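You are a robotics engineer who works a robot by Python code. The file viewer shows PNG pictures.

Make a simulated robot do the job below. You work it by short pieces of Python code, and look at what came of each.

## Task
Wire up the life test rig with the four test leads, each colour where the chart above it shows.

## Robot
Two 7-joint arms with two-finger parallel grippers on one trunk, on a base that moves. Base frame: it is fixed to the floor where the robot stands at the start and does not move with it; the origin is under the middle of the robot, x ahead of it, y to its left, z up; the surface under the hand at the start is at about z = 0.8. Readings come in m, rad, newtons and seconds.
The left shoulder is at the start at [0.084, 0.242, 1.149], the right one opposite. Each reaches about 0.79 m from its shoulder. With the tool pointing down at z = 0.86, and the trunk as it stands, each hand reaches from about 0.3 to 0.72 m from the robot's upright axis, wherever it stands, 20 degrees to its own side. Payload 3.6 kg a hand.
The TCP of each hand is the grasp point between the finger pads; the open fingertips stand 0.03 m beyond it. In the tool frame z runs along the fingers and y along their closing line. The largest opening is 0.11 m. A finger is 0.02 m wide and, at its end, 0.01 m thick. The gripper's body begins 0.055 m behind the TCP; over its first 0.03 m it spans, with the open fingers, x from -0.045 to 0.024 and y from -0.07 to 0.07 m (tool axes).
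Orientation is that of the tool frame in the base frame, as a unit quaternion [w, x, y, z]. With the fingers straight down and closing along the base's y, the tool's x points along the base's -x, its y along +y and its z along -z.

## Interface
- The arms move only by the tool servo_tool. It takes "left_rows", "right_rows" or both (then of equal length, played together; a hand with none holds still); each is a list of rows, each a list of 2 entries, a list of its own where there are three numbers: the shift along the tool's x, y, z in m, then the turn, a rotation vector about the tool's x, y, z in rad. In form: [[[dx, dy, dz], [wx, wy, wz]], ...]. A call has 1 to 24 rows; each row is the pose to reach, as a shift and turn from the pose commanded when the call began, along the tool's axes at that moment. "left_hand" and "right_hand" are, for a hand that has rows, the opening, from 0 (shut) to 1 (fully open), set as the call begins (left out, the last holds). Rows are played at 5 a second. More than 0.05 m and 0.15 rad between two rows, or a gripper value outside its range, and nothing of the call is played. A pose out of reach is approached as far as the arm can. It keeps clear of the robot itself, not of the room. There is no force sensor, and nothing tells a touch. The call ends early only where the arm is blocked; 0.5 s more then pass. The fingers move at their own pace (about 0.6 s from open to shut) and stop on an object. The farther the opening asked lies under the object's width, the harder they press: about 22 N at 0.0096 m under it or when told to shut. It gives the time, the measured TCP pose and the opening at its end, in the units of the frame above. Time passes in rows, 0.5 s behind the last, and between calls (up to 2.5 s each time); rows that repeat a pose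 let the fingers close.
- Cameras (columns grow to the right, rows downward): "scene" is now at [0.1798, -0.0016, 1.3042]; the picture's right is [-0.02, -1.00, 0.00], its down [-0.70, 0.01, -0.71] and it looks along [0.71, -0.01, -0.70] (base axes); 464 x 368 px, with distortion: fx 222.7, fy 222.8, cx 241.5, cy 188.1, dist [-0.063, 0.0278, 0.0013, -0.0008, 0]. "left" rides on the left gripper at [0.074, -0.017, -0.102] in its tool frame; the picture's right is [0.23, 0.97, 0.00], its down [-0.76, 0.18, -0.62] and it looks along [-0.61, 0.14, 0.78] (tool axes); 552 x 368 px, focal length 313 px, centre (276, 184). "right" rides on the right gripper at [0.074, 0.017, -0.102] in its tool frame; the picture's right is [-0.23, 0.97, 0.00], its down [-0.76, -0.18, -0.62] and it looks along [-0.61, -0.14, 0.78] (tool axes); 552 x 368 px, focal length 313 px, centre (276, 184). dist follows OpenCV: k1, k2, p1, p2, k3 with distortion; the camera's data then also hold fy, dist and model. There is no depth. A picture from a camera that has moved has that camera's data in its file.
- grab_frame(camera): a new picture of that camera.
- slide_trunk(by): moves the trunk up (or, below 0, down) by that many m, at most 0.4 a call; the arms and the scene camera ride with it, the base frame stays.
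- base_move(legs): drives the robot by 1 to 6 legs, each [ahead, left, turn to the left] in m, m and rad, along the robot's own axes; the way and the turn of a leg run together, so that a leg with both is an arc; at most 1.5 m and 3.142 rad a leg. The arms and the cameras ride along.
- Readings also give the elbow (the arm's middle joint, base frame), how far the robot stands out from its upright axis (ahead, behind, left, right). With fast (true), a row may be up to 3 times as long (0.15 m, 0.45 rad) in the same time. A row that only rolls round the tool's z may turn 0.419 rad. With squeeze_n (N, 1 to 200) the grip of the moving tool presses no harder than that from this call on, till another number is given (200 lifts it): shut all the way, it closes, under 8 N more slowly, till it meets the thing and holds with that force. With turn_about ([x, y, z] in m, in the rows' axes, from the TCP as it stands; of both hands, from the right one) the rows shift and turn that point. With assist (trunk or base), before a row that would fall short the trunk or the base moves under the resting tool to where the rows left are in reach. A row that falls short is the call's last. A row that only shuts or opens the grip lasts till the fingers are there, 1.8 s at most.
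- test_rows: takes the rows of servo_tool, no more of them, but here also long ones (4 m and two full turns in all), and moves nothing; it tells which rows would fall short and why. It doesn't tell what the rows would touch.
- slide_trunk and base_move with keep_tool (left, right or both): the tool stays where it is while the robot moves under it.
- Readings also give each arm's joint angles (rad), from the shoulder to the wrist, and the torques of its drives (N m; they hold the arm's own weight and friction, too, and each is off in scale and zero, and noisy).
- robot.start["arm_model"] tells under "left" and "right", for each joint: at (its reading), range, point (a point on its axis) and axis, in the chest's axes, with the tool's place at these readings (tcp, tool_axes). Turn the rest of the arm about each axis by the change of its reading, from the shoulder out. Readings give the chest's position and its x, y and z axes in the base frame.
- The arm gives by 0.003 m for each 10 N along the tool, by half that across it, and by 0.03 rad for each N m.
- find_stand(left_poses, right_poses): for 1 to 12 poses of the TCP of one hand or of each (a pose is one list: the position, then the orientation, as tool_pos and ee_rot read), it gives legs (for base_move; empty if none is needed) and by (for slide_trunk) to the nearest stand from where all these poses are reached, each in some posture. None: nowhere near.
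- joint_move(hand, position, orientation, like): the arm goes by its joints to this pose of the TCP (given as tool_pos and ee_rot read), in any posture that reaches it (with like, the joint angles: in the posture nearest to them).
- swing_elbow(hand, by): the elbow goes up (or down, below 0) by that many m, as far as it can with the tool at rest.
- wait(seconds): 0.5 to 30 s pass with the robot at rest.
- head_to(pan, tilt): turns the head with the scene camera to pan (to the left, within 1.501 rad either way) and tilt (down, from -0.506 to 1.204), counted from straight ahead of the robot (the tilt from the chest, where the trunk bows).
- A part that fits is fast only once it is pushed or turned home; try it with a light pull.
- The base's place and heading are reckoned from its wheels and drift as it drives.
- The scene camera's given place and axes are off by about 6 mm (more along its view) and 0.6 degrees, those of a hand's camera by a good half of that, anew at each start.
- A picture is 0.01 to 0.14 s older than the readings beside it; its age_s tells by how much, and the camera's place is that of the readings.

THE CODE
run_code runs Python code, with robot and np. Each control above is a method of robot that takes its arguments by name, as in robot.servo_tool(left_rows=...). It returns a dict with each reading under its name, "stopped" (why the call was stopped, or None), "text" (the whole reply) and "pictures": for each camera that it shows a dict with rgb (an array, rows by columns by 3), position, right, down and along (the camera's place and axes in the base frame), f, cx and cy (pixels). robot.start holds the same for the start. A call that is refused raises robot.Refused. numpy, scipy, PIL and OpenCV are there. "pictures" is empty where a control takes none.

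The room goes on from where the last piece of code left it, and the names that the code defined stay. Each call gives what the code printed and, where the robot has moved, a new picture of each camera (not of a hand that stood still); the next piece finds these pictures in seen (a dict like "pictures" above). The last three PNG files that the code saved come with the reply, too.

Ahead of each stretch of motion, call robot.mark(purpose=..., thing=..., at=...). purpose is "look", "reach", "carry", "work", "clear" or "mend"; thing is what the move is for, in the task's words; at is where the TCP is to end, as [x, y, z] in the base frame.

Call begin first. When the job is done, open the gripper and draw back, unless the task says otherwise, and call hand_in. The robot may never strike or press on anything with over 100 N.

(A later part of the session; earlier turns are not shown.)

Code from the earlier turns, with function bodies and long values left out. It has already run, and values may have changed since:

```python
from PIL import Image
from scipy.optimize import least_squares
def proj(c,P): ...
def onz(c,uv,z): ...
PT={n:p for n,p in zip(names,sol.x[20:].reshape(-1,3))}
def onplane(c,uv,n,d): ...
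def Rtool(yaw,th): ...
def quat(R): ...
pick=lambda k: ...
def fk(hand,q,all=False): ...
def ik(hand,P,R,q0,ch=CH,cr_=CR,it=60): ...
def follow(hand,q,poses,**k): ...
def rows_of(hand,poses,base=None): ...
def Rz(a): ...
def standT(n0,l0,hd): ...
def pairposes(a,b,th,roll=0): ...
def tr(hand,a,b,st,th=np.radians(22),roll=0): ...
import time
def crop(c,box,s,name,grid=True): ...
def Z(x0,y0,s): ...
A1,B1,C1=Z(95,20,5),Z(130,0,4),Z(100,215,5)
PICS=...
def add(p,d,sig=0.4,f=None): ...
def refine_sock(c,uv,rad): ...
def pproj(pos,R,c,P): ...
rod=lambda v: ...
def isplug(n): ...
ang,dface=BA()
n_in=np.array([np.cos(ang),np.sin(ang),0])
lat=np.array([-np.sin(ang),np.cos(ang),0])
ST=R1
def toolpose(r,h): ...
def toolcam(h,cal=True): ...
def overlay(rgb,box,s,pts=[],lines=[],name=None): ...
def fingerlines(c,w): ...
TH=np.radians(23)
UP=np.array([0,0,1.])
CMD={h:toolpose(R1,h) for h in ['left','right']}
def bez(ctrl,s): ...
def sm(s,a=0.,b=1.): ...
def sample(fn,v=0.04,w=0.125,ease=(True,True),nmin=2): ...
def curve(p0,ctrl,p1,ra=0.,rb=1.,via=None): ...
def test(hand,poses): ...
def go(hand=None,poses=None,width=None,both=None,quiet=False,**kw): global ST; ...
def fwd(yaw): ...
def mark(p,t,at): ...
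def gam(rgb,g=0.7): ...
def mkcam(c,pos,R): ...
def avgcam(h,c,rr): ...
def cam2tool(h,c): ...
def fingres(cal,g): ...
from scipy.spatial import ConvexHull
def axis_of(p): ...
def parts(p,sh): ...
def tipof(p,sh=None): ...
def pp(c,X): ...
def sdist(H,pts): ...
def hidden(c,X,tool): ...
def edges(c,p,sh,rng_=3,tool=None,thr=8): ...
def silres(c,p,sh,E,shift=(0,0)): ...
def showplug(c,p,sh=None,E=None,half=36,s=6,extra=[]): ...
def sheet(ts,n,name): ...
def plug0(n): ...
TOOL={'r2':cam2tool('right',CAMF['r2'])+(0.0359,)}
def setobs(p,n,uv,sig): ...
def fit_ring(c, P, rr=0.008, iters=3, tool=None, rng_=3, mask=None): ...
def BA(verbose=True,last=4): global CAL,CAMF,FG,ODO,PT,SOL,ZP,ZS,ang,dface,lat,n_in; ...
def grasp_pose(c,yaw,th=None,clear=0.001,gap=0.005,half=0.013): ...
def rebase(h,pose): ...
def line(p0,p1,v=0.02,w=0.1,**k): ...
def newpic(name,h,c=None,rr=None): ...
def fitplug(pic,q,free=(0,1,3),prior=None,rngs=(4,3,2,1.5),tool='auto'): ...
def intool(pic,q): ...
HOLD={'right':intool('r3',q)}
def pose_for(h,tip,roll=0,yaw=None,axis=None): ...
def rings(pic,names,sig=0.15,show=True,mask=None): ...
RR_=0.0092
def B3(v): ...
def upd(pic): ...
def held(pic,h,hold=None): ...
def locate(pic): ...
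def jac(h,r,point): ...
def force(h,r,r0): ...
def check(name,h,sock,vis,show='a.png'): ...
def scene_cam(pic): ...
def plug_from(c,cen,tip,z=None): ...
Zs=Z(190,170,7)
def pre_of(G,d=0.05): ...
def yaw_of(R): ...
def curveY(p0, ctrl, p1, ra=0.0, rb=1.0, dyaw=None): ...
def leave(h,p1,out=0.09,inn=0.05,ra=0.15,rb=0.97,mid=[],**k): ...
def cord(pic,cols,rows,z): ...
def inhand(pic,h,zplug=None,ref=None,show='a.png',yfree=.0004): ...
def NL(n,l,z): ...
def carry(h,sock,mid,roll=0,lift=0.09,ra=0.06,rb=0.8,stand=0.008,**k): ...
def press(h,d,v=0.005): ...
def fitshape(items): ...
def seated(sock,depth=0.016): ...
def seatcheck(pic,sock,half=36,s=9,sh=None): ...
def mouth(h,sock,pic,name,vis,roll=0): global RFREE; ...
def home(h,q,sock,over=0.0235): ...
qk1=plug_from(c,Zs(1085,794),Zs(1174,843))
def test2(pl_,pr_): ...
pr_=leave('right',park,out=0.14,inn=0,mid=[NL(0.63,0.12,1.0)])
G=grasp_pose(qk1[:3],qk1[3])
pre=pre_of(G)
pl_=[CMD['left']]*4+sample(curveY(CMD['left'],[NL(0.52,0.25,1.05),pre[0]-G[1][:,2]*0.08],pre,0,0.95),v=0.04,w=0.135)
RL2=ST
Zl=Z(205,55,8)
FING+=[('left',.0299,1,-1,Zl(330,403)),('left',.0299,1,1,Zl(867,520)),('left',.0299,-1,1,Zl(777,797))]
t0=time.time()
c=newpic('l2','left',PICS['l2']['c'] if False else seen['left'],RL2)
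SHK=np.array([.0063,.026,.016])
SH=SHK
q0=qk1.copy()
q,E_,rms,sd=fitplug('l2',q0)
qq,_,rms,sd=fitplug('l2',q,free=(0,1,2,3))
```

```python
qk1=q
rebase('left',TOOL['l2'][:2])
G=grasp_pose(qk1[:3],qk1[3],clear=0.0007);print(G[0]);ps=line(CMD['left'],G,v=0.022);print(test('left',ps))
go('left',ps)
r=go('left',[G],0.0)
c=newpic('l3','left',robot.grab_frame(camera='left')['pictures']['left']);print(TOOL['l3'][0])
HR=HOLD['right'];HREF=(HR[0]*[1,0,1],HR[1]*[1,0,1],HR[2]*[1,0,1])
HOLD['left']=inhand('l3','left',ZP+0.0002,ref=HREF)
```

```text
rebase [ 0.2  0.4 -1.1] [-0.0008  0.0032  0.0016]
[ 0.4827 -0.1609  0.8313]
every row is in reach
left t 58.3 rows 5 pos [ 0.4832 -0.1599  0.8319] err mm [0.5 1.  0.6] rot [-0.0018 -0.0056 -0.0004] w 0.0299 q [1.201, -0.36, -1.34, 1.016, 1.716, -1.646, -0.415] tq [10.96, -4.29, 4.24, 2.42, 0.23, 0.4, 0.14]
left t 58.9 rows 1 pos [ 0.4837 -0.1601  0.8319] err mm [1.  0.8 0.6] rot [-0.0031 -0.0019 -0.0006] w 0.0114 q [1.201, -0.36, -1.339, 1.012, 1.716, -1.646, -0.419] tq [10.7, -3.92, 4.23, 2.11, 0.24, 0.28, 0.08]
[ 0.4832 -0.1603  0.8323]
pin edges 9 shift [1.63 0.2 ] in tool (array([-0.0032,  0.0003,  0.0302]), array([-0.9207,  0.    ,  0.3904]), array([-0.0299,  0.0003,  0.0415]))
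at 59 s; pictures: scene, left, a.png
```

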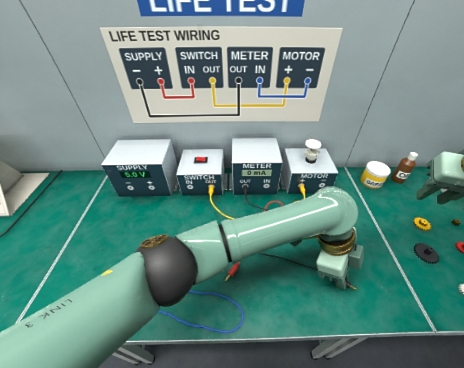

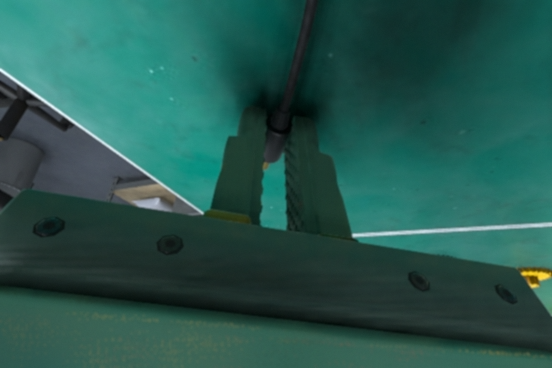

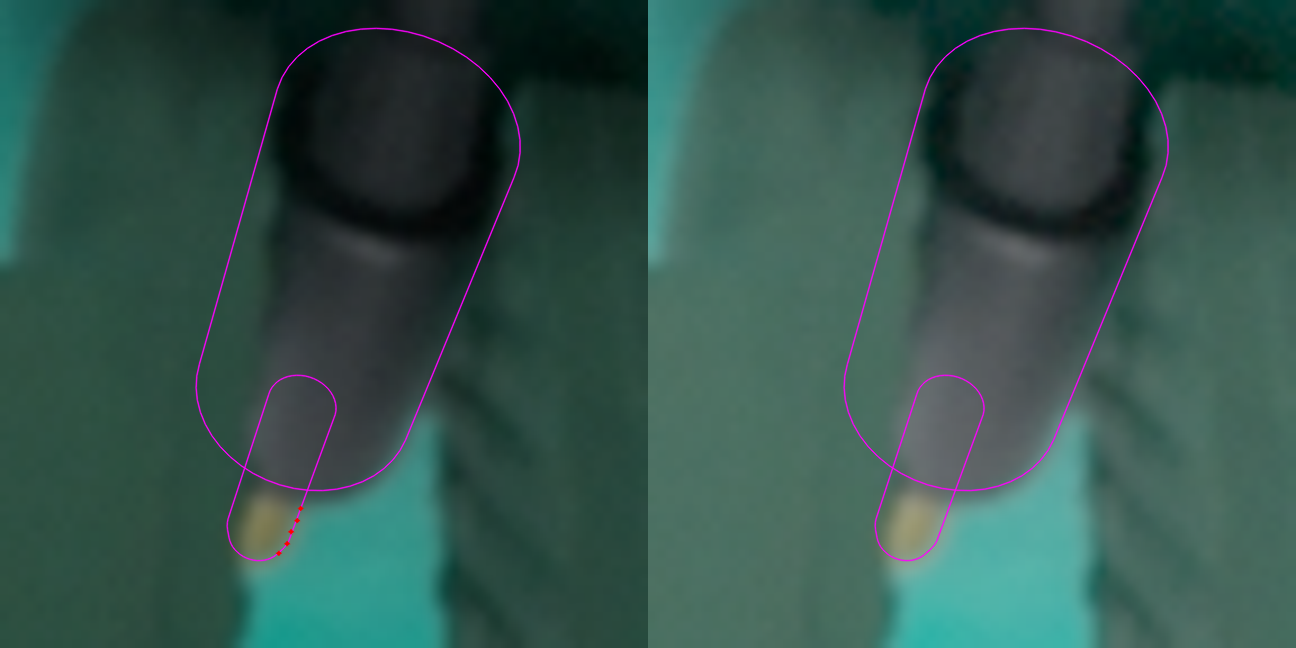

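```python
def inhand(pic,h,zplug=None,ref=None,show='a.png',yfree=.0003):
    P,R,w=TOOL[pic];tl=(P,R,0.0117+2*FG[2]-0.0002);c=CAMF[pic];q=held(pic,h,ref)
    if zplug is not None:
        o=c['position'];t=tipof(q);q[:3]+=(t-o)*((zplug-o[2])/(t[2]-o[2])-1);q[4]=0;q[2]=zplug
    a=axis_of(q);sd_=R[:,1];q0=q.copy()
    for rg in (2.5,2,1.5):
        E=edges(c,q,SH,rg,tl);v=pp(c,q[:3]+a*0.013)[0,1];E[0]=E[0][E[0][:,1]>v+4]
        mk=lambda x:np.r_[q0[:3]+a*x[0]+sd_*x[1],q0[3:]]
        s=least_squares(lambda x:np.r_[silres(c,mk(x),SH,E)/.3,x[1]/yfree,x[0]/.004],[0,0],x_scale=1e-3,loss='soft_l1');q=mk(s.x)
    print('edges',len(E[0]),len(E[1]),'shift',np.round(s.x*1e3,2),'in tool',intool(pic,q))
    if show: Image.fromarray(np.hstack([showplug(c,q,E=E,half=36,s=9),showplug(dict(c,rgb=gam(c['rgb'],.7)),q,half=36,s=9)])).save(show)
    return intool(pic,q)
HOLD['left']=inhand('l3','left',ZP+0.0002)
```

```text
edges 11 10 shift [ 1.39 -0.13] in tool (array([-0.0045,  0.0002,  0.0307]), array([-0.9207,  0.    ,  0.3904]), array([-0.0312,  0.0002,  0.042 ]))
at 59 s; pictures: a.png
```

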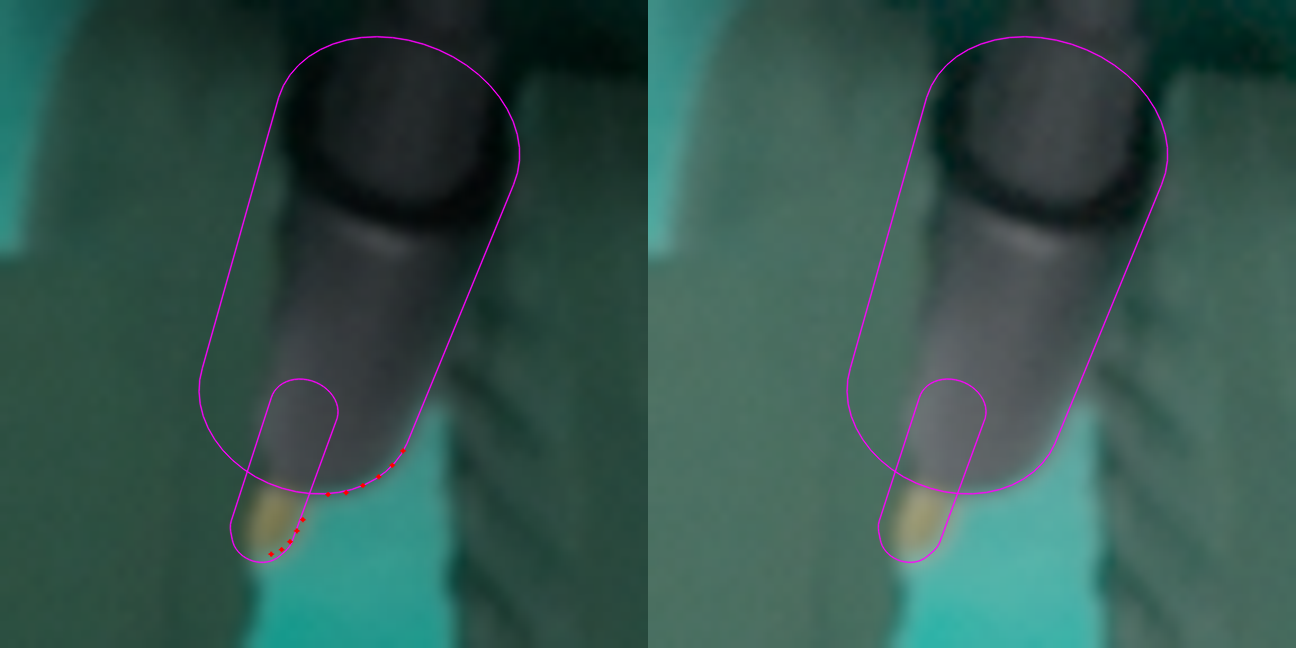

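```python
def plen(c,f,pts,z=0.802):
    P=np.array([onz(c,f(*p),z) for p in pts]);return np.linalg.norm(np.diff(P,axis=0),axis=1).sum(),P
print('black',plen(CAMF['r1'],B1,[(192,60),(300,82),(450,101),(600,121),(740,127),(800,140),(835,180),(843,225),(820,275),(770,303),(720,307),(590,290),(470,262),(320,235),(238,218)])[0])
print('blue',plen(CAMF['s1'],C1,[(200,318),(320,350),(450,383),(560,395),(640,420),(700,470),(717,510),(700,560),(640,587),(560,570),(450,548),(340,497),(140,433)])[0])
print('red',plen(CAMF['s1'],C1,[(598,168),(730,135),(900,78),(985,60),(1040,73),(1066,110),(1050,150),(980,185),(830,235),(648,268)])[0])
L,P=plen(CAMF['s4'],Zs,[(1045,772),(900,700),(700,622),(560,592),(430,565),(370,525),(355,470),(385,422),(450,400)]);print('free',L,B3(P[-1]))
rebase('left',TOOL['l3'][:2])
p0=CMD['left'];pre=pose_for('left',PT['sup-']-n_in*0.008)
fn=curveY(p0,[p0[0]+UP*0.14,NL(0.56,0.08,1.08),NL(0.62,0.28,1.08),NL(0.66,0.47,0.97),pre[0]-n_in*0.06+UP*0.012,pre[0]-n_in*0.035],pre,0.03,0.76)
ps=sample(fn,v=0.036,w=0.13);print(len(ps),test('left',ps))
print(np.array([np.r_[B3(p[0]),np.degrees(yaw_of(p[1])-ang),1e3*np.linalg.norm(p[0]-UP*.026-P[-1])] for p in ps]).round())
```

```text
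black 0.5223075072002694
blue 0.5281012393191409
red 0.5152683617715783
free 0.31791654768733574 [661.4  153.41 802.  ]
rebase [0.6 0.6 1. ] [-0.0021 -0.0022 -0.0018]
24 every row is in reach
[[ 508.  -28.  841. -125.  237.]
 [ 510.  -25.  867. -124.  237.]
 [ 514.  -16.  901. -120.  236.]
 [ 520.   -0.  931. -115.  233.]
 [ 528.   21.  958. -110.  228.]
 [ 538.   47.  980. -103.  223.]
 [ 548.   76.  996.  -97.  217.]
 [ 559.  107. 1008.  -90.  213.]
 [ 569.  139. 1016.  -83.  210.]
 [ 580.  172. 1020.  -76.  210.]
 [ 590.  206. 1021.  -68.  212.]
 [ 600.  239. 1018.  -61.  217.]
 [ 610.  272. 1013.  -54.  226.]
 [ 619.  305. 1005.  -47.  237.]
 [ 628.  337.  994.  -40.  250.]
 [ 638.  369.  982.  -32.  266.]
 [ 646.  399.  967.  -25.  283.]
 [ 656.  428.  951.  -18.  301.]
 [ 665.  456.  932.  -11.  320.]
 [ 676.  481.  911.   -3.  339.]
 [ 689.  504.  888.   -0.  357.]
 [ 708.  517.  870.   -0.  369.]
 [ 725.  518.  866.   -0.  372.]
 [ 731.  518.  866.   -0.  373.]]
at 59 s; pictures: scene
```

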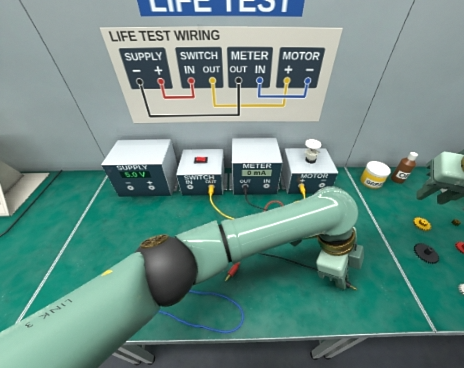

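```python
mark('carry','black test lead',pose_for('left',PT['sup-']+n_in*0.016)[0])
r=go('left',ps);RFREE=r
```

```text
left t 64.3 rows 24 pos [0.841  0.3086 0.8681] err mm [-0.2  0.2  2.2] rot [ 0.0013  0.0005 -0.0025] w 0.0113 q [1.304, 0.874, -1.248, 1.536, 1.457, -1.431, 1.072] tq [12.86, 3.53, 6.51, 0.39, -0.1, 0.11, 0.12]
at 64 s; pictures: scene, left
```

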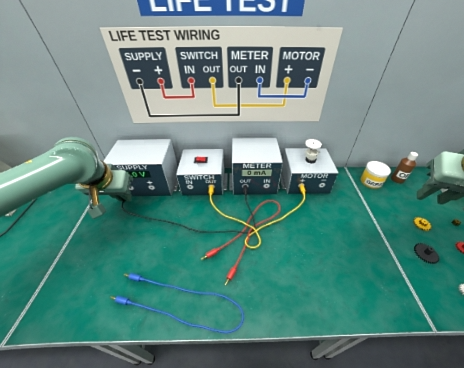

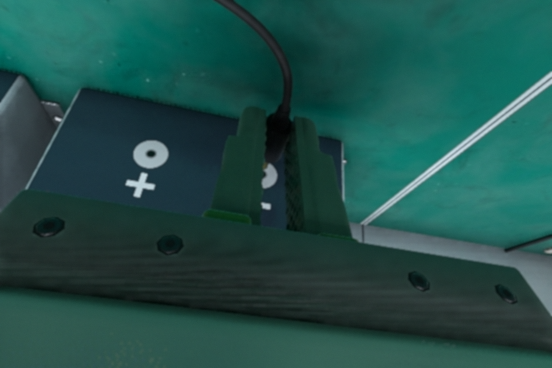

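```python
def ring_partial(pic,n,rr,h):
    c=CAMF[pic];P,R,w=TOOL[pic];q=held(pic,h);Hs=[ConvexHull(pp(c,X)) for X in parts(q,SH)[:2]]
    mask=lambda u:(sdist(Hs[0],u)<3.5)|(sdist(Hs[1],u)<3.5)
    Pm,r_,E,rms=fit_ring(c,PT[n],rr,tool=(P,R,w-0.002),rng_=3,mask=mask)
    Q=np.array([onplane(c,e,n_in,PT[n]@n_in) for e in E]);xy=np.c_[Q@lat,Q[:,2]]
    s=least_squares(lambda x:(np.linalg.norm(xy-x,axis=1)-rr)*1e3,[Pm@lat,Pm[2]],x_scale=1e-3,loss='soft_l1',f_scale=.15)
    Pm=n_in*(PT[n]@n_in)+lat*s.x[0]+UP*s.x[1];u=pp(c,Pm)[0]
    print(n,'partial d mm',B3(Pm-PT[n]),'free r',round(r_*1e3,2),len(E),'rms',np.sqrt(np.mean(s.fun**2)).round(3));setobs(pic,n,u,0.25)
    return E,u
def check(name,h,sock,vis,show='a.png',partial=False,rr=None):
    c=newpic(name,h,robot.grab_frame(camera=h)['pictures'][h])
    rings(name,vis);locate(name);ex=[]
    if partial:
        rr=rr or fit_ring(CAMF[name],PT[vis[0]],RR_)[1]
        E,u=ring_partial(name,sock,rr,h);locate(name);ex=list(E)+[u]
    q=held(name,h);print('tip-socket',B3(tipof(q)-PT[sock]),'yaw,pitch',round(q[3]-ang,4),round(q[4],4),'tool-cmd',B3(TOOL[name][0]-CMD[h][0]))
    if show: Image.fromarray(showplug(CAMF[name],q,E=[np.array(ex)] if ex else None,half=45,s=9)).save(show)
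    return q
q=check('l4','left','sup-',['sup+'],partial=True)
```

```text
sup+ d mm [0.61 1.13] r 9.33 rms 0.068 60
locate [-0.55 -0.41 -0.72] [ 0.0004  0.0004 -0.0005] rms 0.12
sup- partial d mm [0.   0.03 0.2 ] free r 9.24 18 rms 0.05
locate [-0.53 -0.43 -0.83] [-0.0004  0.0006  0.    ] rms 0.29
tip-socket [-9.37 -0.49  1.83] yaw,pitch -0.0032 -0.0012 tool-cmd [-1.34 -0.35  1.88]
at 64 s; pictures: a.png
```

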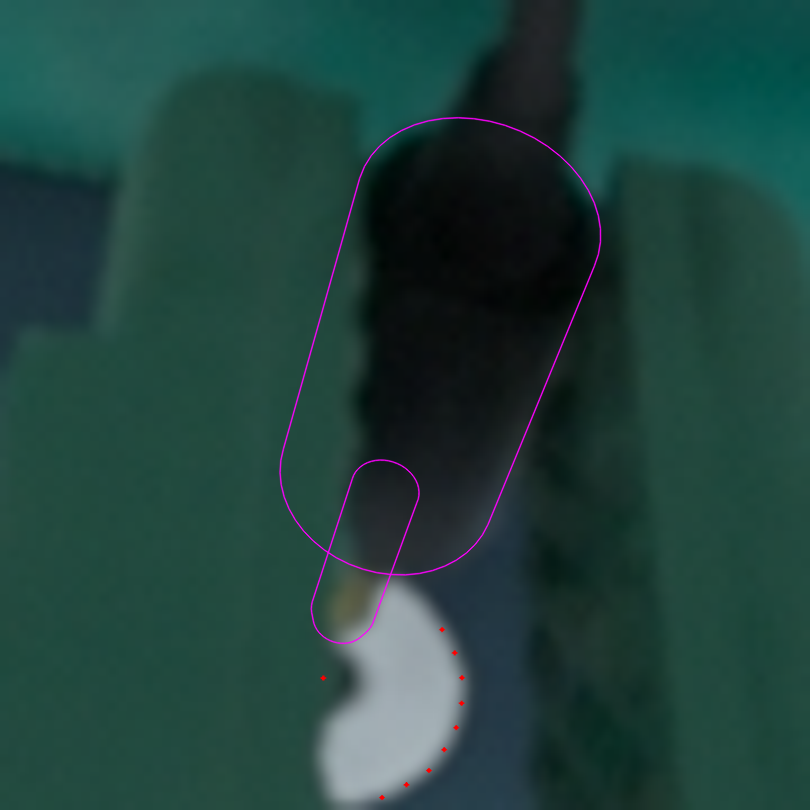

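```python
def mouth(h,sock,pic,name,vis,roll=0,**k):
    global RFREE
    rebase(h,TOOL[pic][:2])
    tg=pose_for(h,PT[sock]-n_in*0.002,roll)
    RFREE=go(h,line(CMD[h],tg,v=0.004,ease=(False,False)))
    return check(name,h,sock,vis,**k)
mark('work','black test lead',pose_for('left',PT['sup-']+n_in*0.016)[0])
q=mouth('left','sup-','l4','l5',['sup+'],partial=True)
```

```text
rebase [-1.4  0.   1.9] [ 0.0005  0.0011 -0.0032]
left t 64.9 rows 2 pos [0.8468 0.3074 0.8661] err mm [-0.2  0.5  0.2] rot [0.0017 0.0009 0.0059] w 0.0113 q [1.307, 0.855, -1.246, 1.497, 1.457, -1.428, 1.061] tq [13.15, 3.06, 6.4, 0.93, -0.17, 0.14, 0.14]
sup+ d mm [0.81 0.26] r 9.3 rms 0.065 60
locate [-0.26 -0.69 -0.08] [-0.0001  0.0001 -0.0004] rms 0.08
sup- partial d mm [ 0.   -0.14  0.1 ] free r 9.59 14 rms 0.031
locate [-0.51 -0.61  0.02] [-0.0005  0.0002 -0.0002] rms 0.22
tip-socket [-2.97  0.77 -0.2 ] yaw,pitch 0.0056 -0.0019 tool-cmd [-0.92  0.51 -0.12]
at 65 s; pictures: scene, left, a.png
```

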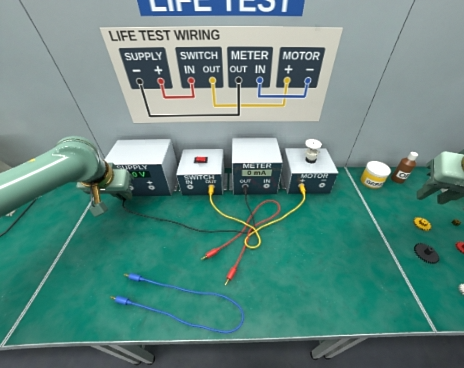

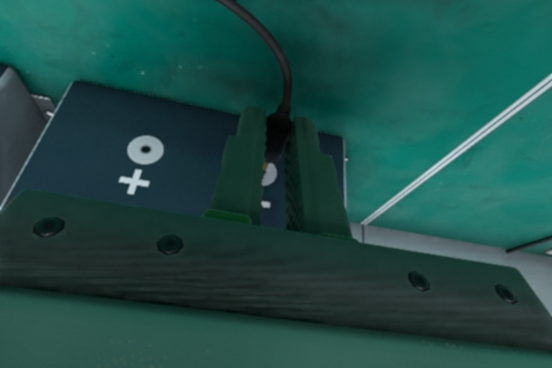

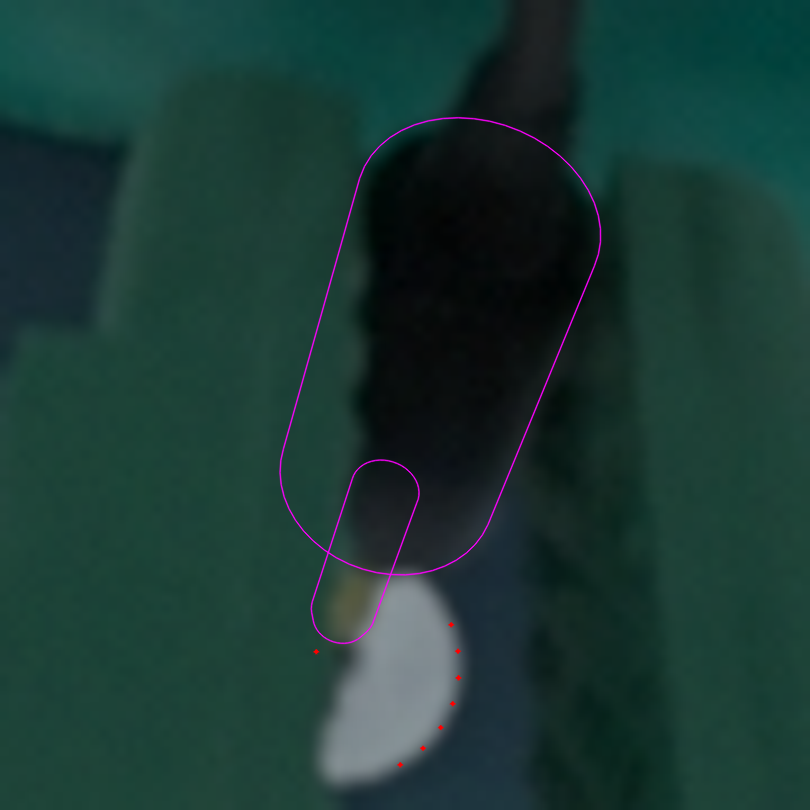

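```python
e=tipof(q)-PT['sup-'];cor=-(e-n_in*(e@n_in))*0.85;p0=CMD['left']
r=go('left',[(p0[0]+cor+n_in*d,p0[1]) for d in (0.001,0.004,0.008,0.011)]);print('force',force('left',r,RFREE))
q=check('l6','left','sup-',['sup+'])
if (tipof(q)-PT['sup-'])@n_in>0.0055:
    press('left',0.016)
    q=check('l7','left','sup-',['sup+'],show='b.png')
```

```text
left t 66.4 rows 4 pos [0.8566 0.3042 0.8661] err mm [-0.8  0.8  0. ] rot [0.002  0.0028 0.0059] w 0.0113 q [1.318, 0.822, -1.243, 1.44, 1.461, -1.426, 1.031] tq [13.48, 2.13, 6.59, 0.04, -0.26, 0.48, 0.08]
force [ 3.6 -0.6 -2.1]
sup+ d mm [0.33 1.16] r 9.28 rms 0.056 60
locate [-0.53 -0.14 -0.74] [ 0.0004  0.0002 -0.0003] rms 0.1
tip-socket [ 7.34  0.06 -0.06] yaw,pitch 0.0051 -0.003 tool-cmd [-1.58  0.47 -0.1 ]
left t 67.7 rows 5 pos [0.8657 0.3014 0.8658] err mm [-7.2  2.2 -0.3] rot [0.0105 0.0159 0.0031] w 0.0113 q [1.332, 0.777, -1.239, 1.36, 1.48, -1.438, 0.988] tq [19.55, 1.64, 9.88, -0.83, -1.62, 2.6, 0.13]
force [20.9 -2.2 -1.7]
sup+ d mm [0.43 0.21] r 9.3 rms 0.06 60
locate [-0.18 -0.35 -0.07] [-0.      0.0001 -0.0002] rms 0.04
tip-socket [17.05  0.06 -0.39] yaw,pitch 0.0026 -0.0176 tool-cmd [-7.48  0.47  0.22]
at 68 s; pictures: scene, left, a.png, b.png
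```

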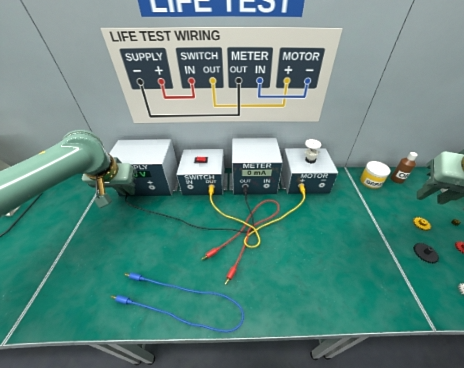

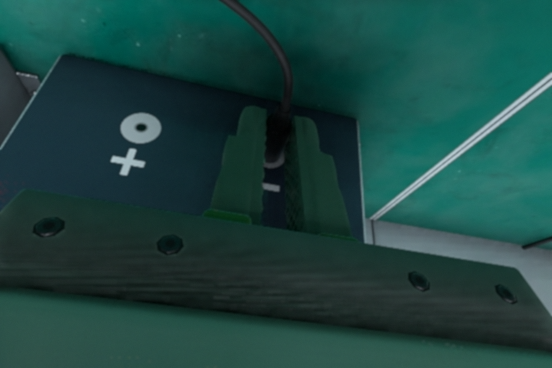

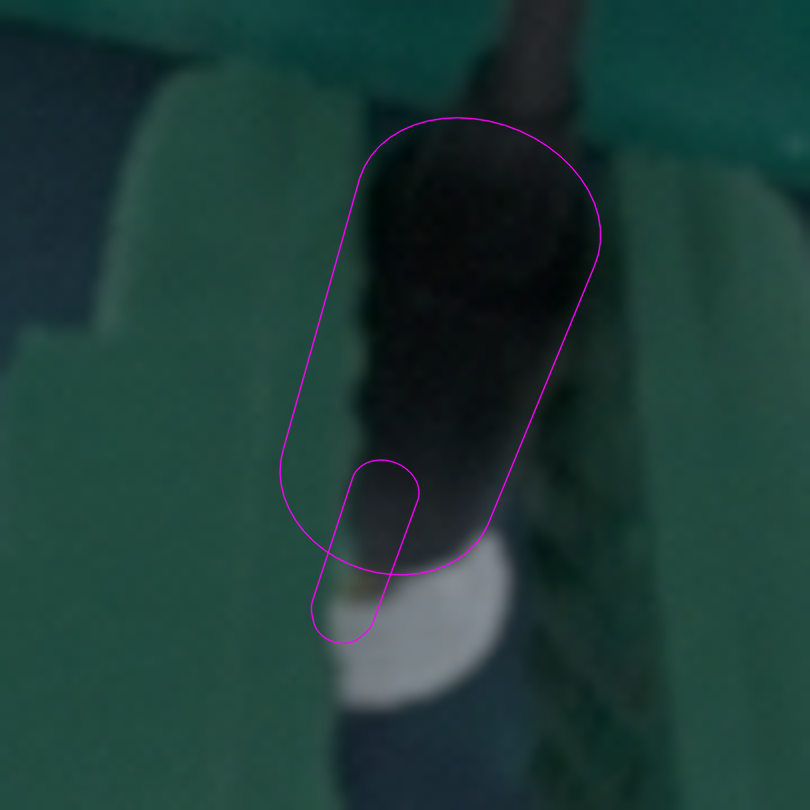

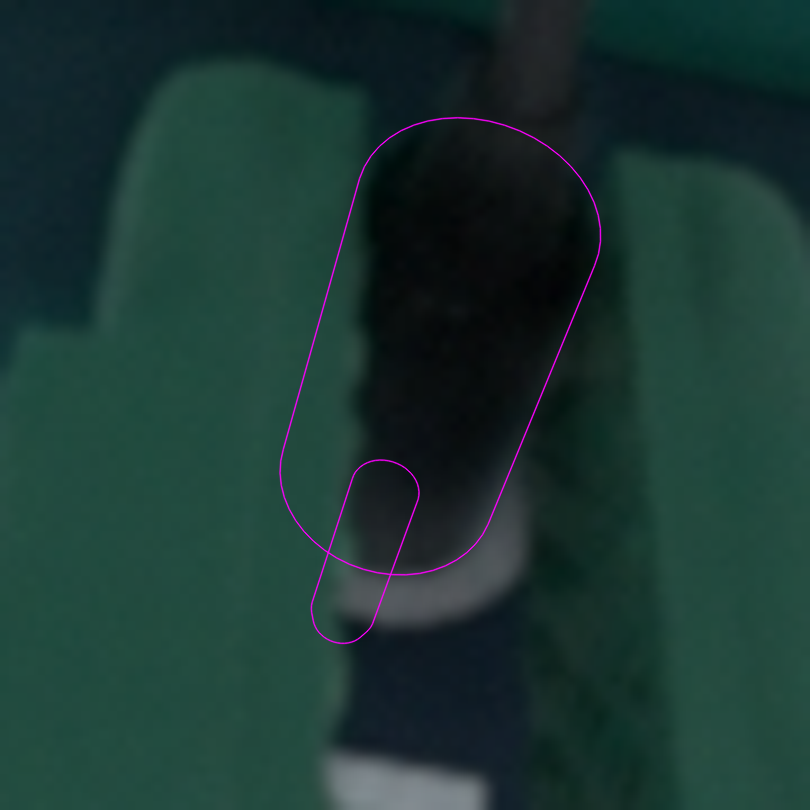

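```python
press('left',-0.009)
q=check('l8','left','sup-',['sup+'])
c=newpic('s5','scene',robot.grab_frame(camera='scene')['pictures']['scene']);c=scene_cam('s5');crop(c,(100,170,330,315),6,'b.png')
```

```text
left t 68.4 rows 2 pos [0.8657 0.301  0.8662] err mm [ 1.5 -0.5  0.1] rot [ 0.005  -0.0039  0.0066] w 0.0113 q [1.321, 0.799, -1.237, 1.403, 1.452, -1.422, 1.014] tq [13.64, 1.6, 6.71, 0.69, 0.34, 0.45, 0.03]
force [-0.2 -2.  -0.1]
sup+ d mm [-0.02  1.44] r 9.22 rms 0.037 60
locate [-0.58  0.23 -0.96] [ 0.0006  0.0002 -0.0003] rms 0.12
tip-socket [17.34 -0.04 -0.43] yaw,pitch 0.0049 0.0028 tool-cmd [ 1.26  0.22 -0.74]
scene sway [-0.0003  0.0002 -0.0008] 133
at 68 s; pictures: scene, a.png, b.png
```

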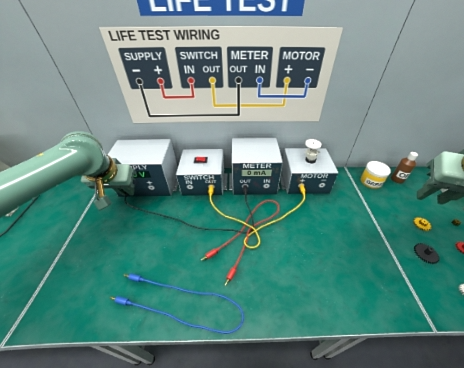

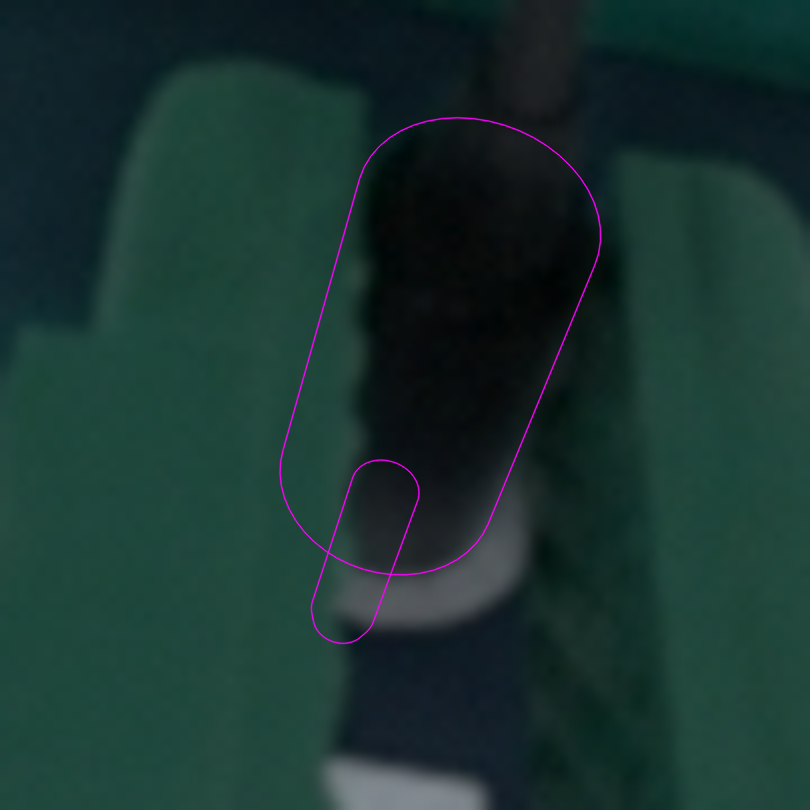

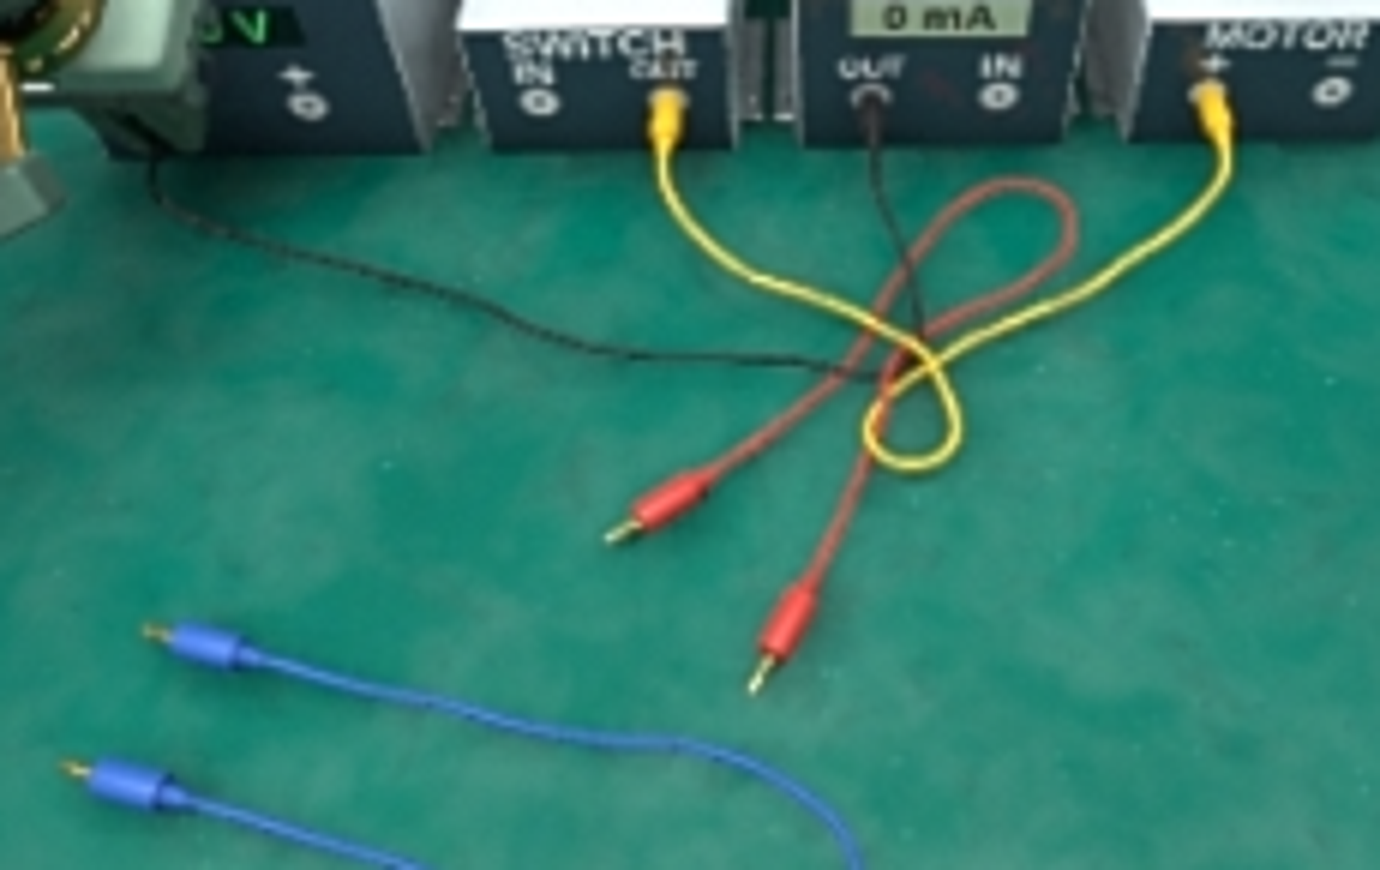

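```python
press('left',-0.0014)
q=check('l9','left','sup-',['sup+'],show=None)
Zs=Z(100,170,6);c=CAMF['s5']
qr2=plug_from(c,Zs(670,502),Zs(605,543));qr1=plug_from(c,Zs(787,622),Zs(751,694))
CHK=dict(ch=np.array(ST['chest position']),cr_=np.array(ST['chest axes']).T)
qa=np.array(ST['left_joint angles'])
def fkw(h,q):
    p,R,pts,_=fk(h,q,True);return CHK['ch']+CHK['cr_']@p,CHK['cr_']@R,CHK['ch']+pts@CHK['cr_'].T
print(B3(fkw('left',qa)[0]),B3(CMD['left'][0]))
G2=grasp_pose(qr2[:3],qr2[3]);G1=grasp_pose(qr1[:3],qr1[3])
for nm,G in [('r2',G2),('r1',G1)]:
  for seed in [[1.9,-.1,-2.3,1.3,-1.6,1.5,-.4],[1.7,0,-2.0,1.3,-2.0,1.8,-.3],[1.5,.1,-1.7,1.3,-2.5,2.2,-.5]]:
    qb,e,el=ik('left',*pre_of(G,.09),seed,**CHK);print(nm,np.round(qb,2),round(e,4),B3(el))
    for (qq,em,e,el) in follow('left',qb,[G,(NL(.6,.3,.93),Rtool(ang+1.2,TH)),pose_for('left',PT['swIN']-n_in*.04),pose_for('left',PT['swIN']+n_in*.025),pose_for('left',PT['sup+']+n_in*.025)],**CHK): print('    ',np.round(qq,2),round(em,4))
```

```text
left t 68.8 rows 1 pos [0.8656 0.301  0.8661] err mm [ 2.8 -0.9  0. ] rot [ 0.0052 -0.0059  0.0047] w 0.0113 q [1.321, 0.801, -1.236, 1.408, 1.45, -1.421, 1.016] tq [12.77, 2.04, 6.52, 1.24, 0.44, 0.0, 0.05]
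force [-3.8 -1.2  1.3]
sup+ d mm [-0.08  1.37] r 9.25 rms 0.044 60
locate [-0.54  0.26 -0.92] [ 0.0006  0.0002 -0.0002] rms 0.12
tip-socket [17.37 -0.05 -0.38] yaw,pitch 0.004 0.0046 tool-cmd [ 2.65  0.26 -0.76]
len 0.0305 yaw rel 125.5 [582.11 262.66 805.54]
len 0.0304 yaw rel 154.5 [530.16 214.25 805.54]
[756.41 517.13 866.08] [753.4  517.68 866.07]
r2 [ 2.03 -0.13 -2.26  1.19 -1.47  1.76 -0.45] 0.0 [ 503.76  376.39 1215.95]
     [ 1.89 -0.07 -2.31  1.29 -1.53  1.56 -0.29] 0.0
     [ 2.26  0.08 -2.32  1.77 -1.73  1.42 -0.91] 0.0
     [ 2.12  0.28 -2.48  1.67 -1.96  0.77 -1.85] 0.0
     [ 2.01  0.22 -2.43  1.34 -1.7   0.78 -2.21] 0.0
     [ 2.04  0.48 -2.48  1.4  -1.67  0.71 -2.41] 0.0
r2 [ 1.87 -0.04 -1.98  1.19 -1.88  2.   -0.48] 0.0 [ 514.22  402.27 1174.97]
     [ 1.72  0.05 -2.01  1.29 -1.96  1.85 -0.33] 0.0
     [ 2.07  0.21 -2.09  1.77 -2.05  1.73 -1.  ] 0.0
     [ 1.97  0.42 -2.23  1.67 -2.16  1.02 -2.  ] 0.0
     [ 1.89  0.33 -2.18  1.34 -1.96  0.98 -2.27] 0.0
     [ 1.92  0.59 -2.22  1.4  -1.91  0.9  -2.47] 0.0
r2 [ 1.68  0.01 -1.66  1.19 -2.38  2.34 -0.64] 0.0 [ 515.53  415.57 1123.32]
     [ 1.5   0.11 -1.67  1.29 -2.46  2.21 -0.52] 0.0
     [ 1.84  0.3  -1.82  1.77 -2.43  2.09 -1.2 ] 0.0
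     [ 1.74  0.53 -1.89  1.67 -2.39  1.3  -2.2 ] 0.0
     [ 1.7   0.41 -1.85  1.34 -2.25  1.23 -2.41] 0.0
     [ 1.71  0.67 -1.86  1.4  -2.18  1.14 -2.59] 0.0
r1 [ 1.99 -0.08 -2.15  1.25 -1.38  1.71  0.1 ] 0.0 [ 508.29  390.73 1206.78]
     [ 1.85 -0.04 -2.2   1.36 -1.44  1.5   0.27] 0.0
     [ 2.25  0.08 -2.32  1.77 -1.74  1.42 -0.91] 0.0
     [ 2.12  0.28 -2.47  1.67 -1.96  0.78 -1.85] 0.0
     [ 2.01  0.23 -2.42  1.34 -1.71  0.79 -2.21] 0.0
     [ 2.04  0.48 -2.47  1.4  -1.68  0.71 -2.41] 0.0
r1 [ 1.78  0.01 -1.82  1.25 -1.85  2.01  0.09] 0.0 [ 516.6   415.88 1150.64]
     [ 1.61  0.07 -1.85  1.36 -1.93  1.85  0.24] 0.0
     [ 2.07  0.21 -2.09  1.77 -2.05  1.73 -1.  ] 0.0
     [ 1.96  0.43 -2.22  1.67 -2.16  1.03 -2.  ] 0.0
     [ 1.89  0.33 -2.18  1.34 -1.96  0.99 -2.27] 0.0
     [ 1.91  0.59 -2.22  1.4  -1.91  0.9  -2.47] 0.0
r1 [ 1.55  0.03 -1.47  1.25 -2.43  2.41 -0.11] 0.0 [ 510.86  420.36 1087.77]
     [ 1.34  0.1  -1.47  1.37 -2.52  2.29  0.01] 0.0
     [ 1.85  0.3  -1.82  1.77 -2.43  2.09 -1.2 ] 0.0
     [ 1.74  0.53 -1.9   1.67 -2.39  1.3  -2.2 ] 0.0
     [ 1.71  0.41 -1.86  1.34 -2.25  1.23 -2.41] 0.0
     [ 1.71  0.67 -1.86  1.4  -2.17  1.14 -2.59] 0.0
at 69 s; pictures: scene
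```

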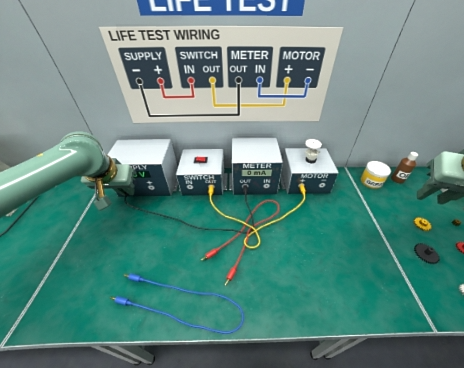

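```python
HANDPTS=np.array([[x,y,z] for x,y,z in [(0,.025,.03),(0,-.025,.03),(-.045,.09,-.055),(-.045,-.09,-.055),(.025,.09,-.055),(.025,-.09,-.055),(.095,-.017,-.102),(.075,-.017,-.08)]])
def sweep(q0,q1,h='left'):
    out=[]
    for s in np.linspace(0,1,11):
        P,R,pts=fkw(h,q0+(q1-q0)*s);X=P+HANDPTS@R.T
        out.append(np.r_[B3(P),(X@n_in).max()*1e3,X[:,2].min()*1e3,np.linalg.norm(P-(fkw(h,q0)[0]*(1-s)+fkw(h,q1)[0]*s))*1e3])
    return np.array(out).round()
for W in [(NL(0.66,0.50,0.97),Rtool(ang+0.2,np.radians(35))),(NL(0.62,0.46,0.98),Rtool(ang+0.5,np.radians(35)))]:
    q0=follow('left',qa,[W],**CHK)[0][0];print(np.round(q0,2))
    for seed in [[1.9,-.1,-2.3,1.3,-1.6,1.5,-.4],[1.7,0,-2.0,1.3,-2.0,1.8,-.3]]:
        qb,e,el=ik('left',*pre_of(G2,.10),seed,**CHK);print(np.round(qb,2));print(sweep(q0,qb))
```

```text
[ 1.41  1.07 -1.24  2.09  1.41 -1.73  1.72]
[ 2.05 -0.14 -2.26  1.17 -1.46  1.78 -0.48]
[[ 660.  500.  970.  683.  945.    0.]
 [ 715.  434.  985.  739.  964.   74.]
 [ 753.  360. 1011.  787.  977.  142.]
 [ 764.  279. 1038.  803.  977.  199.]
 [ 746.  199. 1054.  782.  985.  239.]
 [ 703.  133. 1047.  756.  972.  258.]
 [ 651.   94. 1017.  729.  947.  251.]
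 [ 608.   90.  971.  722.  926.  218.]
 [ 587.  120.  928.  709.  889.  160.]
 [ 592.  170.  909.  700.  873.   85.]
 [ 612.  220.  924.  711.  896.    0.]]
[ 1.89 -0.05 -1.98  1.17 -1.87  2.02 -0.5 ]
[[ 660.  500.  970.  683.  945.    0.]
 [ 721.  439.  994.  745.  973.   79.]
 [ 761.  367. 1030.  795.  985.  151.]
 [ 770.  287. 1065.  809.  991.  210.]
 [ 747.  208. 1084.  782. 1004.  247.]
 [ 700.  143. 1074.  750.  990.  260.]
 [ 647.  106. 1036.  736.  962.  246.]
 [ 607.  104.  983.  725.  938.  206.]
 [ 590.  133.  936.  710.  897.  147.]
 [ 596.  178.  913.  701.  878.   75.]
 [ 612.  220.  924.  711.  896.    0.]]
[ 1.54  0.93 -1.38  2.21  1.65 -2.19  2.45]
[ 2.05 -0.14 -2.26  1.17 -1.46  1.78 -0.48]
[[ 620.  460.  980.  668.  956.    0.]
 [ 669.  396.  981.  695.  955.   65.]
 [ 712.  324.  998.  737.  975.  132.]
 [ 734.  247. 1023.  770.  982.  193.]
 [ 727.  171. 1044.  766.  980.  239.]
 [ 693.  107. 1045.  750.  985.  262.]
 [ 645.   70. 1019.  707.  953.  258.]
 [ 603.   70.  973.  709.  927.  225.]
 [ 584.  106.  929.  705.  890.  165.]
 [ 591.  163.  908.  700.  873.   87.]
 [ 612.  220.  924.  711.  896.    0.]]
[ 1.89 -0.05 -1.98  1.17 -1.87  2.02 -0.5 ]
[[ 620.  460.  980.  668.  956.    0.]
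 [ 675.  397.  988.  702.  962.   70.]
 [ 722.  326. 1016.  749.  994.  143.]
 [ 743.  249. 1052.  780.  996.  208.]
 [ 730.  173. 1080.  769.  999.  254.]
 [ 688.  110. 1080.  747. 1008.  273.]
 [ 637.   76. 1046.  709.  972.  261.]
 [ 597.   78.  991.  711.  942.  220.]
 [ 584.  115.  939.  705.  900.  156.]
 [ 594.  170.  914.  699.  878.   79.]
 [ 612.  220.  924.  711.  896.    0.]]
at 69 s; pictures: none, as the robot has not moved
```

```python
def dev(q0,q1,h='left'):
    Ps=[fkw(h,q0+(q1-q0)*s) for s in np.linspace(0,1,15)];P=np.array([p[0] for p in Ps]);d=P[-1]-P[0];t=np.clip((P-P[0])@d/(d@d),0,1)
    X=np.vstack([p[0]+HANDPTS@p[1].T for p in Ps]);near=X[X@n_in>0.73]
    return np.linalg.norm(P-P[0]-t[:,None]*d,axis=1).max(),(near[:,2].min() if len(near) else 9),(X@n_in).max(),X[:,2].min(),np.linalg.norm(np.diff(P,axis=0),axis=1).sum()
res_=[]
tg={}
for si,seed in enumerate([[1.9,-.1,-2.3,1.3,-1.6,1.5,-.4],[1.7,0,-2.0,1.3,-2.0,1.8,-.3]]):
    for d in (0.10,0.16): tg[si,d]=ik('left',*pre_of(G2,d),seed,**CHK)[0]
for n_,l_,z_ in [(0.68,0.5,0.98),(0.70,0.44,1.0),(0.68,0.38,1.0)]:
  for yw in (-0.5,0,0.4):
    for th in (30,50,65):
        q0,em,e,el=follow('left',qa,[(NL(n_,l_,z_),Rtool(ang+yw,np.radians(th)))],**CHK)[0]
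        if em>1e-3: continue
        for k,qb in tg.items(): res_.append((np.round(dev(q0,qb),3),(n_,l_,z_,yw,th),k,np.round(q0,2)))
res_.sort(key=lambda r:r[0][0])
for r_ in res_[:14]+res_[30:200:15]: print(*r_)
```

```text
[0.091 0.972 0.763 0.909 0.57 ] (0.68, 0.5, 0.98, -0.5, 65) (0, 0.16) [ 1.04  1.33 -1.06  2.03  1.03 -0.43  0.57]
[0.098 0.98  0.766 0.892 0.604] (0.68, 0.5, 0.98, 0, 65) (0, 0.16) [ 1.09  1.2  -1.14  2.21  0.54 -1.19  1.63]
[0.1   0.993 0.761 0.914 0.541] (0.68, 0.5, 0.98, -0.5, 65) (1, 0.16) [ 1.04  1.33 -1.06  2.03  1.03 -0.43  0.57]
[0.102 0.985 0.769 0.901 0.582] (0.68, 0.5, 0.98, 0, 65) (1, 0.16) [ 1.09  1.2  -1.14  2.21  0.54 -1.19  1.63]
[0.108 0.987 0.771 0.909 0.579] (0.7, 0.44, 1.0, -0.5, 65) (0, 0.16) [ 1.12  1.15 -1.05  2.05  0.95 -0.67  0.79]
[0.112 0.985 0.754 0.869 0.59 ] (0.68, 0.5, 0.98, -0.5, 65) (0, 0.1) [ 1.04  1.33 -1.06  2.03  1.03 -0.43  0.57]
[0.114 0.978 0.759 0.857 0.624] (0.68, 0.5, 0.98, 0, 65) (0, 0.1) [ 1.09  1.2  -1.14  2.21  0.54 -1.19  1.63]
[0.115 1.02  0.747 0.911 0.539] (0.68, 0.38, 1.0, -0.5, 65) (1, 0.16) [ 1.13  1.04 -1.08  2.17  0.79 -0.89  1.06]
[0.119 0.993 0.754 0.873 0.555] (0.68, 0.5, 0.98, -0.5, 65) (1, 0.1) [ 1.04  1.33 -1.06  2.03  1.03 -0.43  0.57]
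[0.12  0.987 0.773 0.916 0.555] (0.7, 0.44, 1.0, -0.5, 65) (1, 0.16) [ 1.12  1.15 -1.05  2.05  0.95 -0.67  0.79]
[0.126 0.986 0.761 0.862 0.596] (0.68, 0.5, 0.98, 0, 65) (1, 0.1) [ 1.09  1.2  -1.14  2.21  0.54 -1.19  1.63]
[0.126 1.012 0.744 0.903 0.559] (0.68, 0.38, 1.0, -0.5, 65) (0, 0.16) [ 1.13  1.04 -1.08  2.17  0.79 -0.89  1.06]
[0.127 1.001 0.775 0.898 0.624] (0.7, 0.44, 1.0, 0, 65) (0, 0.16) [ 1.21  0.99 -1.18  2.18  0.65 -1.43  1.67]
[0.13  0.972 0.789 0.893 0.69 ] (0.68, 0.5, 0.98, 0.4, 65) (0, 0.16) [ 1.21  0.98 -1.25  2.18  0.73 -1.9   2.12]
[0.158 0.981 0.805 0.919 0.652] (0.7, 0.44, 1.0, -0.5, 50) (0, 0.16) [ 1.28  1.08 -1.08  1.99  1.35 -1.06  0.72]
[0.175 0.968 0.799 0.868 0.725] (0.68, 0.5, 0.98, 0.4, 50) (0, 0.1) [ 1.36  0.99 -1.26  2.12  1.12 -1.9   2.06]
[0.195 0.981 0.802 0.881 0.656] (0.7, 0.44, 1.0, -0.5, 50) (1, 0.1) [ 1.28  1.08 -1.08  1.99  1.35 -1.06  0.72]
[0.209 0.982 0.843 0.926 0.741] (0.7, 0.44, 1.0, 0.4, 30) (0, 0.16) [ 1.6   0.77 -1.33  1.84  1.66 -2.03  2.06]
[0.226 0.995 0.854 0.934 0.746] (0.7, 0.44, 1.0, -0.5, 30) (1, 0.16) [ 1.47  0.93 -1.15  1.82  1.74 -1.55  0.79]
[0.246 0.99  0.809 0.883 0.721] (0.68, 0.38, 1.0, 0, 30) (1, 0.1) [ 1.57  0.74 -1.29  1.95  1.62 -1.88  1.73]
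at 69 s; pictures: none, as the robot has not moved
```

```python
W=(NL(0.675,0.50,0.985),Rtool(ang-0.3,np.radians(60)))
p0=CMD['left']
ps=sample(curveY(p0,[p0[0]-p0[1][:,2]*0.07-n_in*0.005],W,0.25,1.0),v=0.035,w=0.13);print(len(ps),test('left',ps))
pre=pre_of(G2,0.11);qb=ik('left',*pre,[1.8,-.05,-2.1,1.3,-1.8,1.7,-.35],**CHK)[0]
mark('clear','black test lead',W[0])
go('left',[CMD['left']],0.03)
r=go('left',ps)
print(np.round(qb,2),dev(np.array(r['left_joint angles']),qb));print(sweep(np.array(r['left_joint angles']),qb))
dv=dev(np.array(r['left_joint angles']),qb)
if dv[0]<0.18 and dv[1]>0.955 and dv[3]>0.865:
    mark('reach','red test lead',G2[0])
    r=robot.joint_move(hand='left',position=[float(a) for a in pre[0]],orientation=[float(a) for a in quat(pre[1])],like=[float(a) for a in qb]);ST=r;print(r['text']);CMD['left']=pre
```

```text
10 every row is in reach
left t 69.7 rows 1 pos [0.8629 0.3017 0.8666] err mm [ 0.1 -0.2  0.5] rot [ 0.0052 -0.0059  0.0047] w 0.0306 q [1.319, 0.806, -1.237, 1.417, 1.45, -1.424, 1.023] tq [12.74, 2.58, 6.36, -0.1, -0.14, 0.29, 0.11]
left t 71.9 rows 10 pos [0.7815 0.3043 0.9858] err mm [-1.  -1.1  0.8] rot [ 0.0047 -0.0007  0.0019] w 0.0306 q [1.082, 1.297, -1.058, 2.138, 0.852, -0.799, 1.056] tq [7.9, 5.22, 6.66, -0.25, -0.19, 0.52, 0.08]
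[ 1.97 -0.09 -2.09  1.15 -1.7   1.94 -0.5 ] (np.float64(0.1233002406804752), np.float64(0.9914591794261314), np.float64(0.7600533969978015), np.float64(0.8762430166457409), np.float64(0.5878857691399799))
[[ 676.  499.  984.  709.  952.    0.]
 [ 710.  437. 1007.  748.  946.   59.]
 [ 722.  366. 1029.  760.  948.  111.]
 [ 711.  292. 1042.  752.  958.  152.]
 [ 682.  224. 1040.  737.  956.  182.]
 [ 642.  171. 1022.  720.  938.  197.]
 [ 604.  142.  989.  718.  920.  194.]
 [ 579.  139.  951.  708.  909.  171.]
 [ 574.  158.  922.  699.  883.  129.]
 [ 589.  188.  913.  696.  878.   70.]
 [ 615.  217.  933.  714.  905.    0.]]
t: 75.5
left_tool_pos: [0.6506, 0.0483, 0.9313]
left_ee_rot: [-0.114, 0.805, -0.559, -0.163]
left_width: 0.0306
left_joint angles: [1.969, -0.099, -2.1, 1.133, -1.691, 1.936, -0.508]
left_joint torques: [14.02, 1.47, 4.35, -3.94, 0.04, 0.18, 0.09]
left_elbow: [0.592, 0.2412, 1.2058]
right_tool_pos: [0.524, -0.3606, 0.9936]
right_ee_rot: [0.191, 0.296, 0.934, -0.063]
right_width: 0.0297
right_joint angles: [2.173, 1.375, -1.974, 2.077, -2.33, 1.607, -2.536]
right_joint torques: [12.84, -6.35, 5.37, -0.7, -0.22, -0.15, 0.0]
right_elbow: [0.1882, -0.4099, 1.1751]
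trunk travel left (down, up): [-0.266, 0.497]
robot x, y, heading: [0.1649, 0.1575, -0.263]
stands out: [0.601, 0.312, 0.3, 0.611]
chest position: [0.2289, 0.1405, 1.1525]
chest axes: [[0.9504, -0.2539, -0.1797], [0.2581, 0.9661, 0.0], [0.1736, -0.0464, 0.9837]]
head pan, tilt: [-0.019, 0.782]
at 75 s; pictures: scene, left
```

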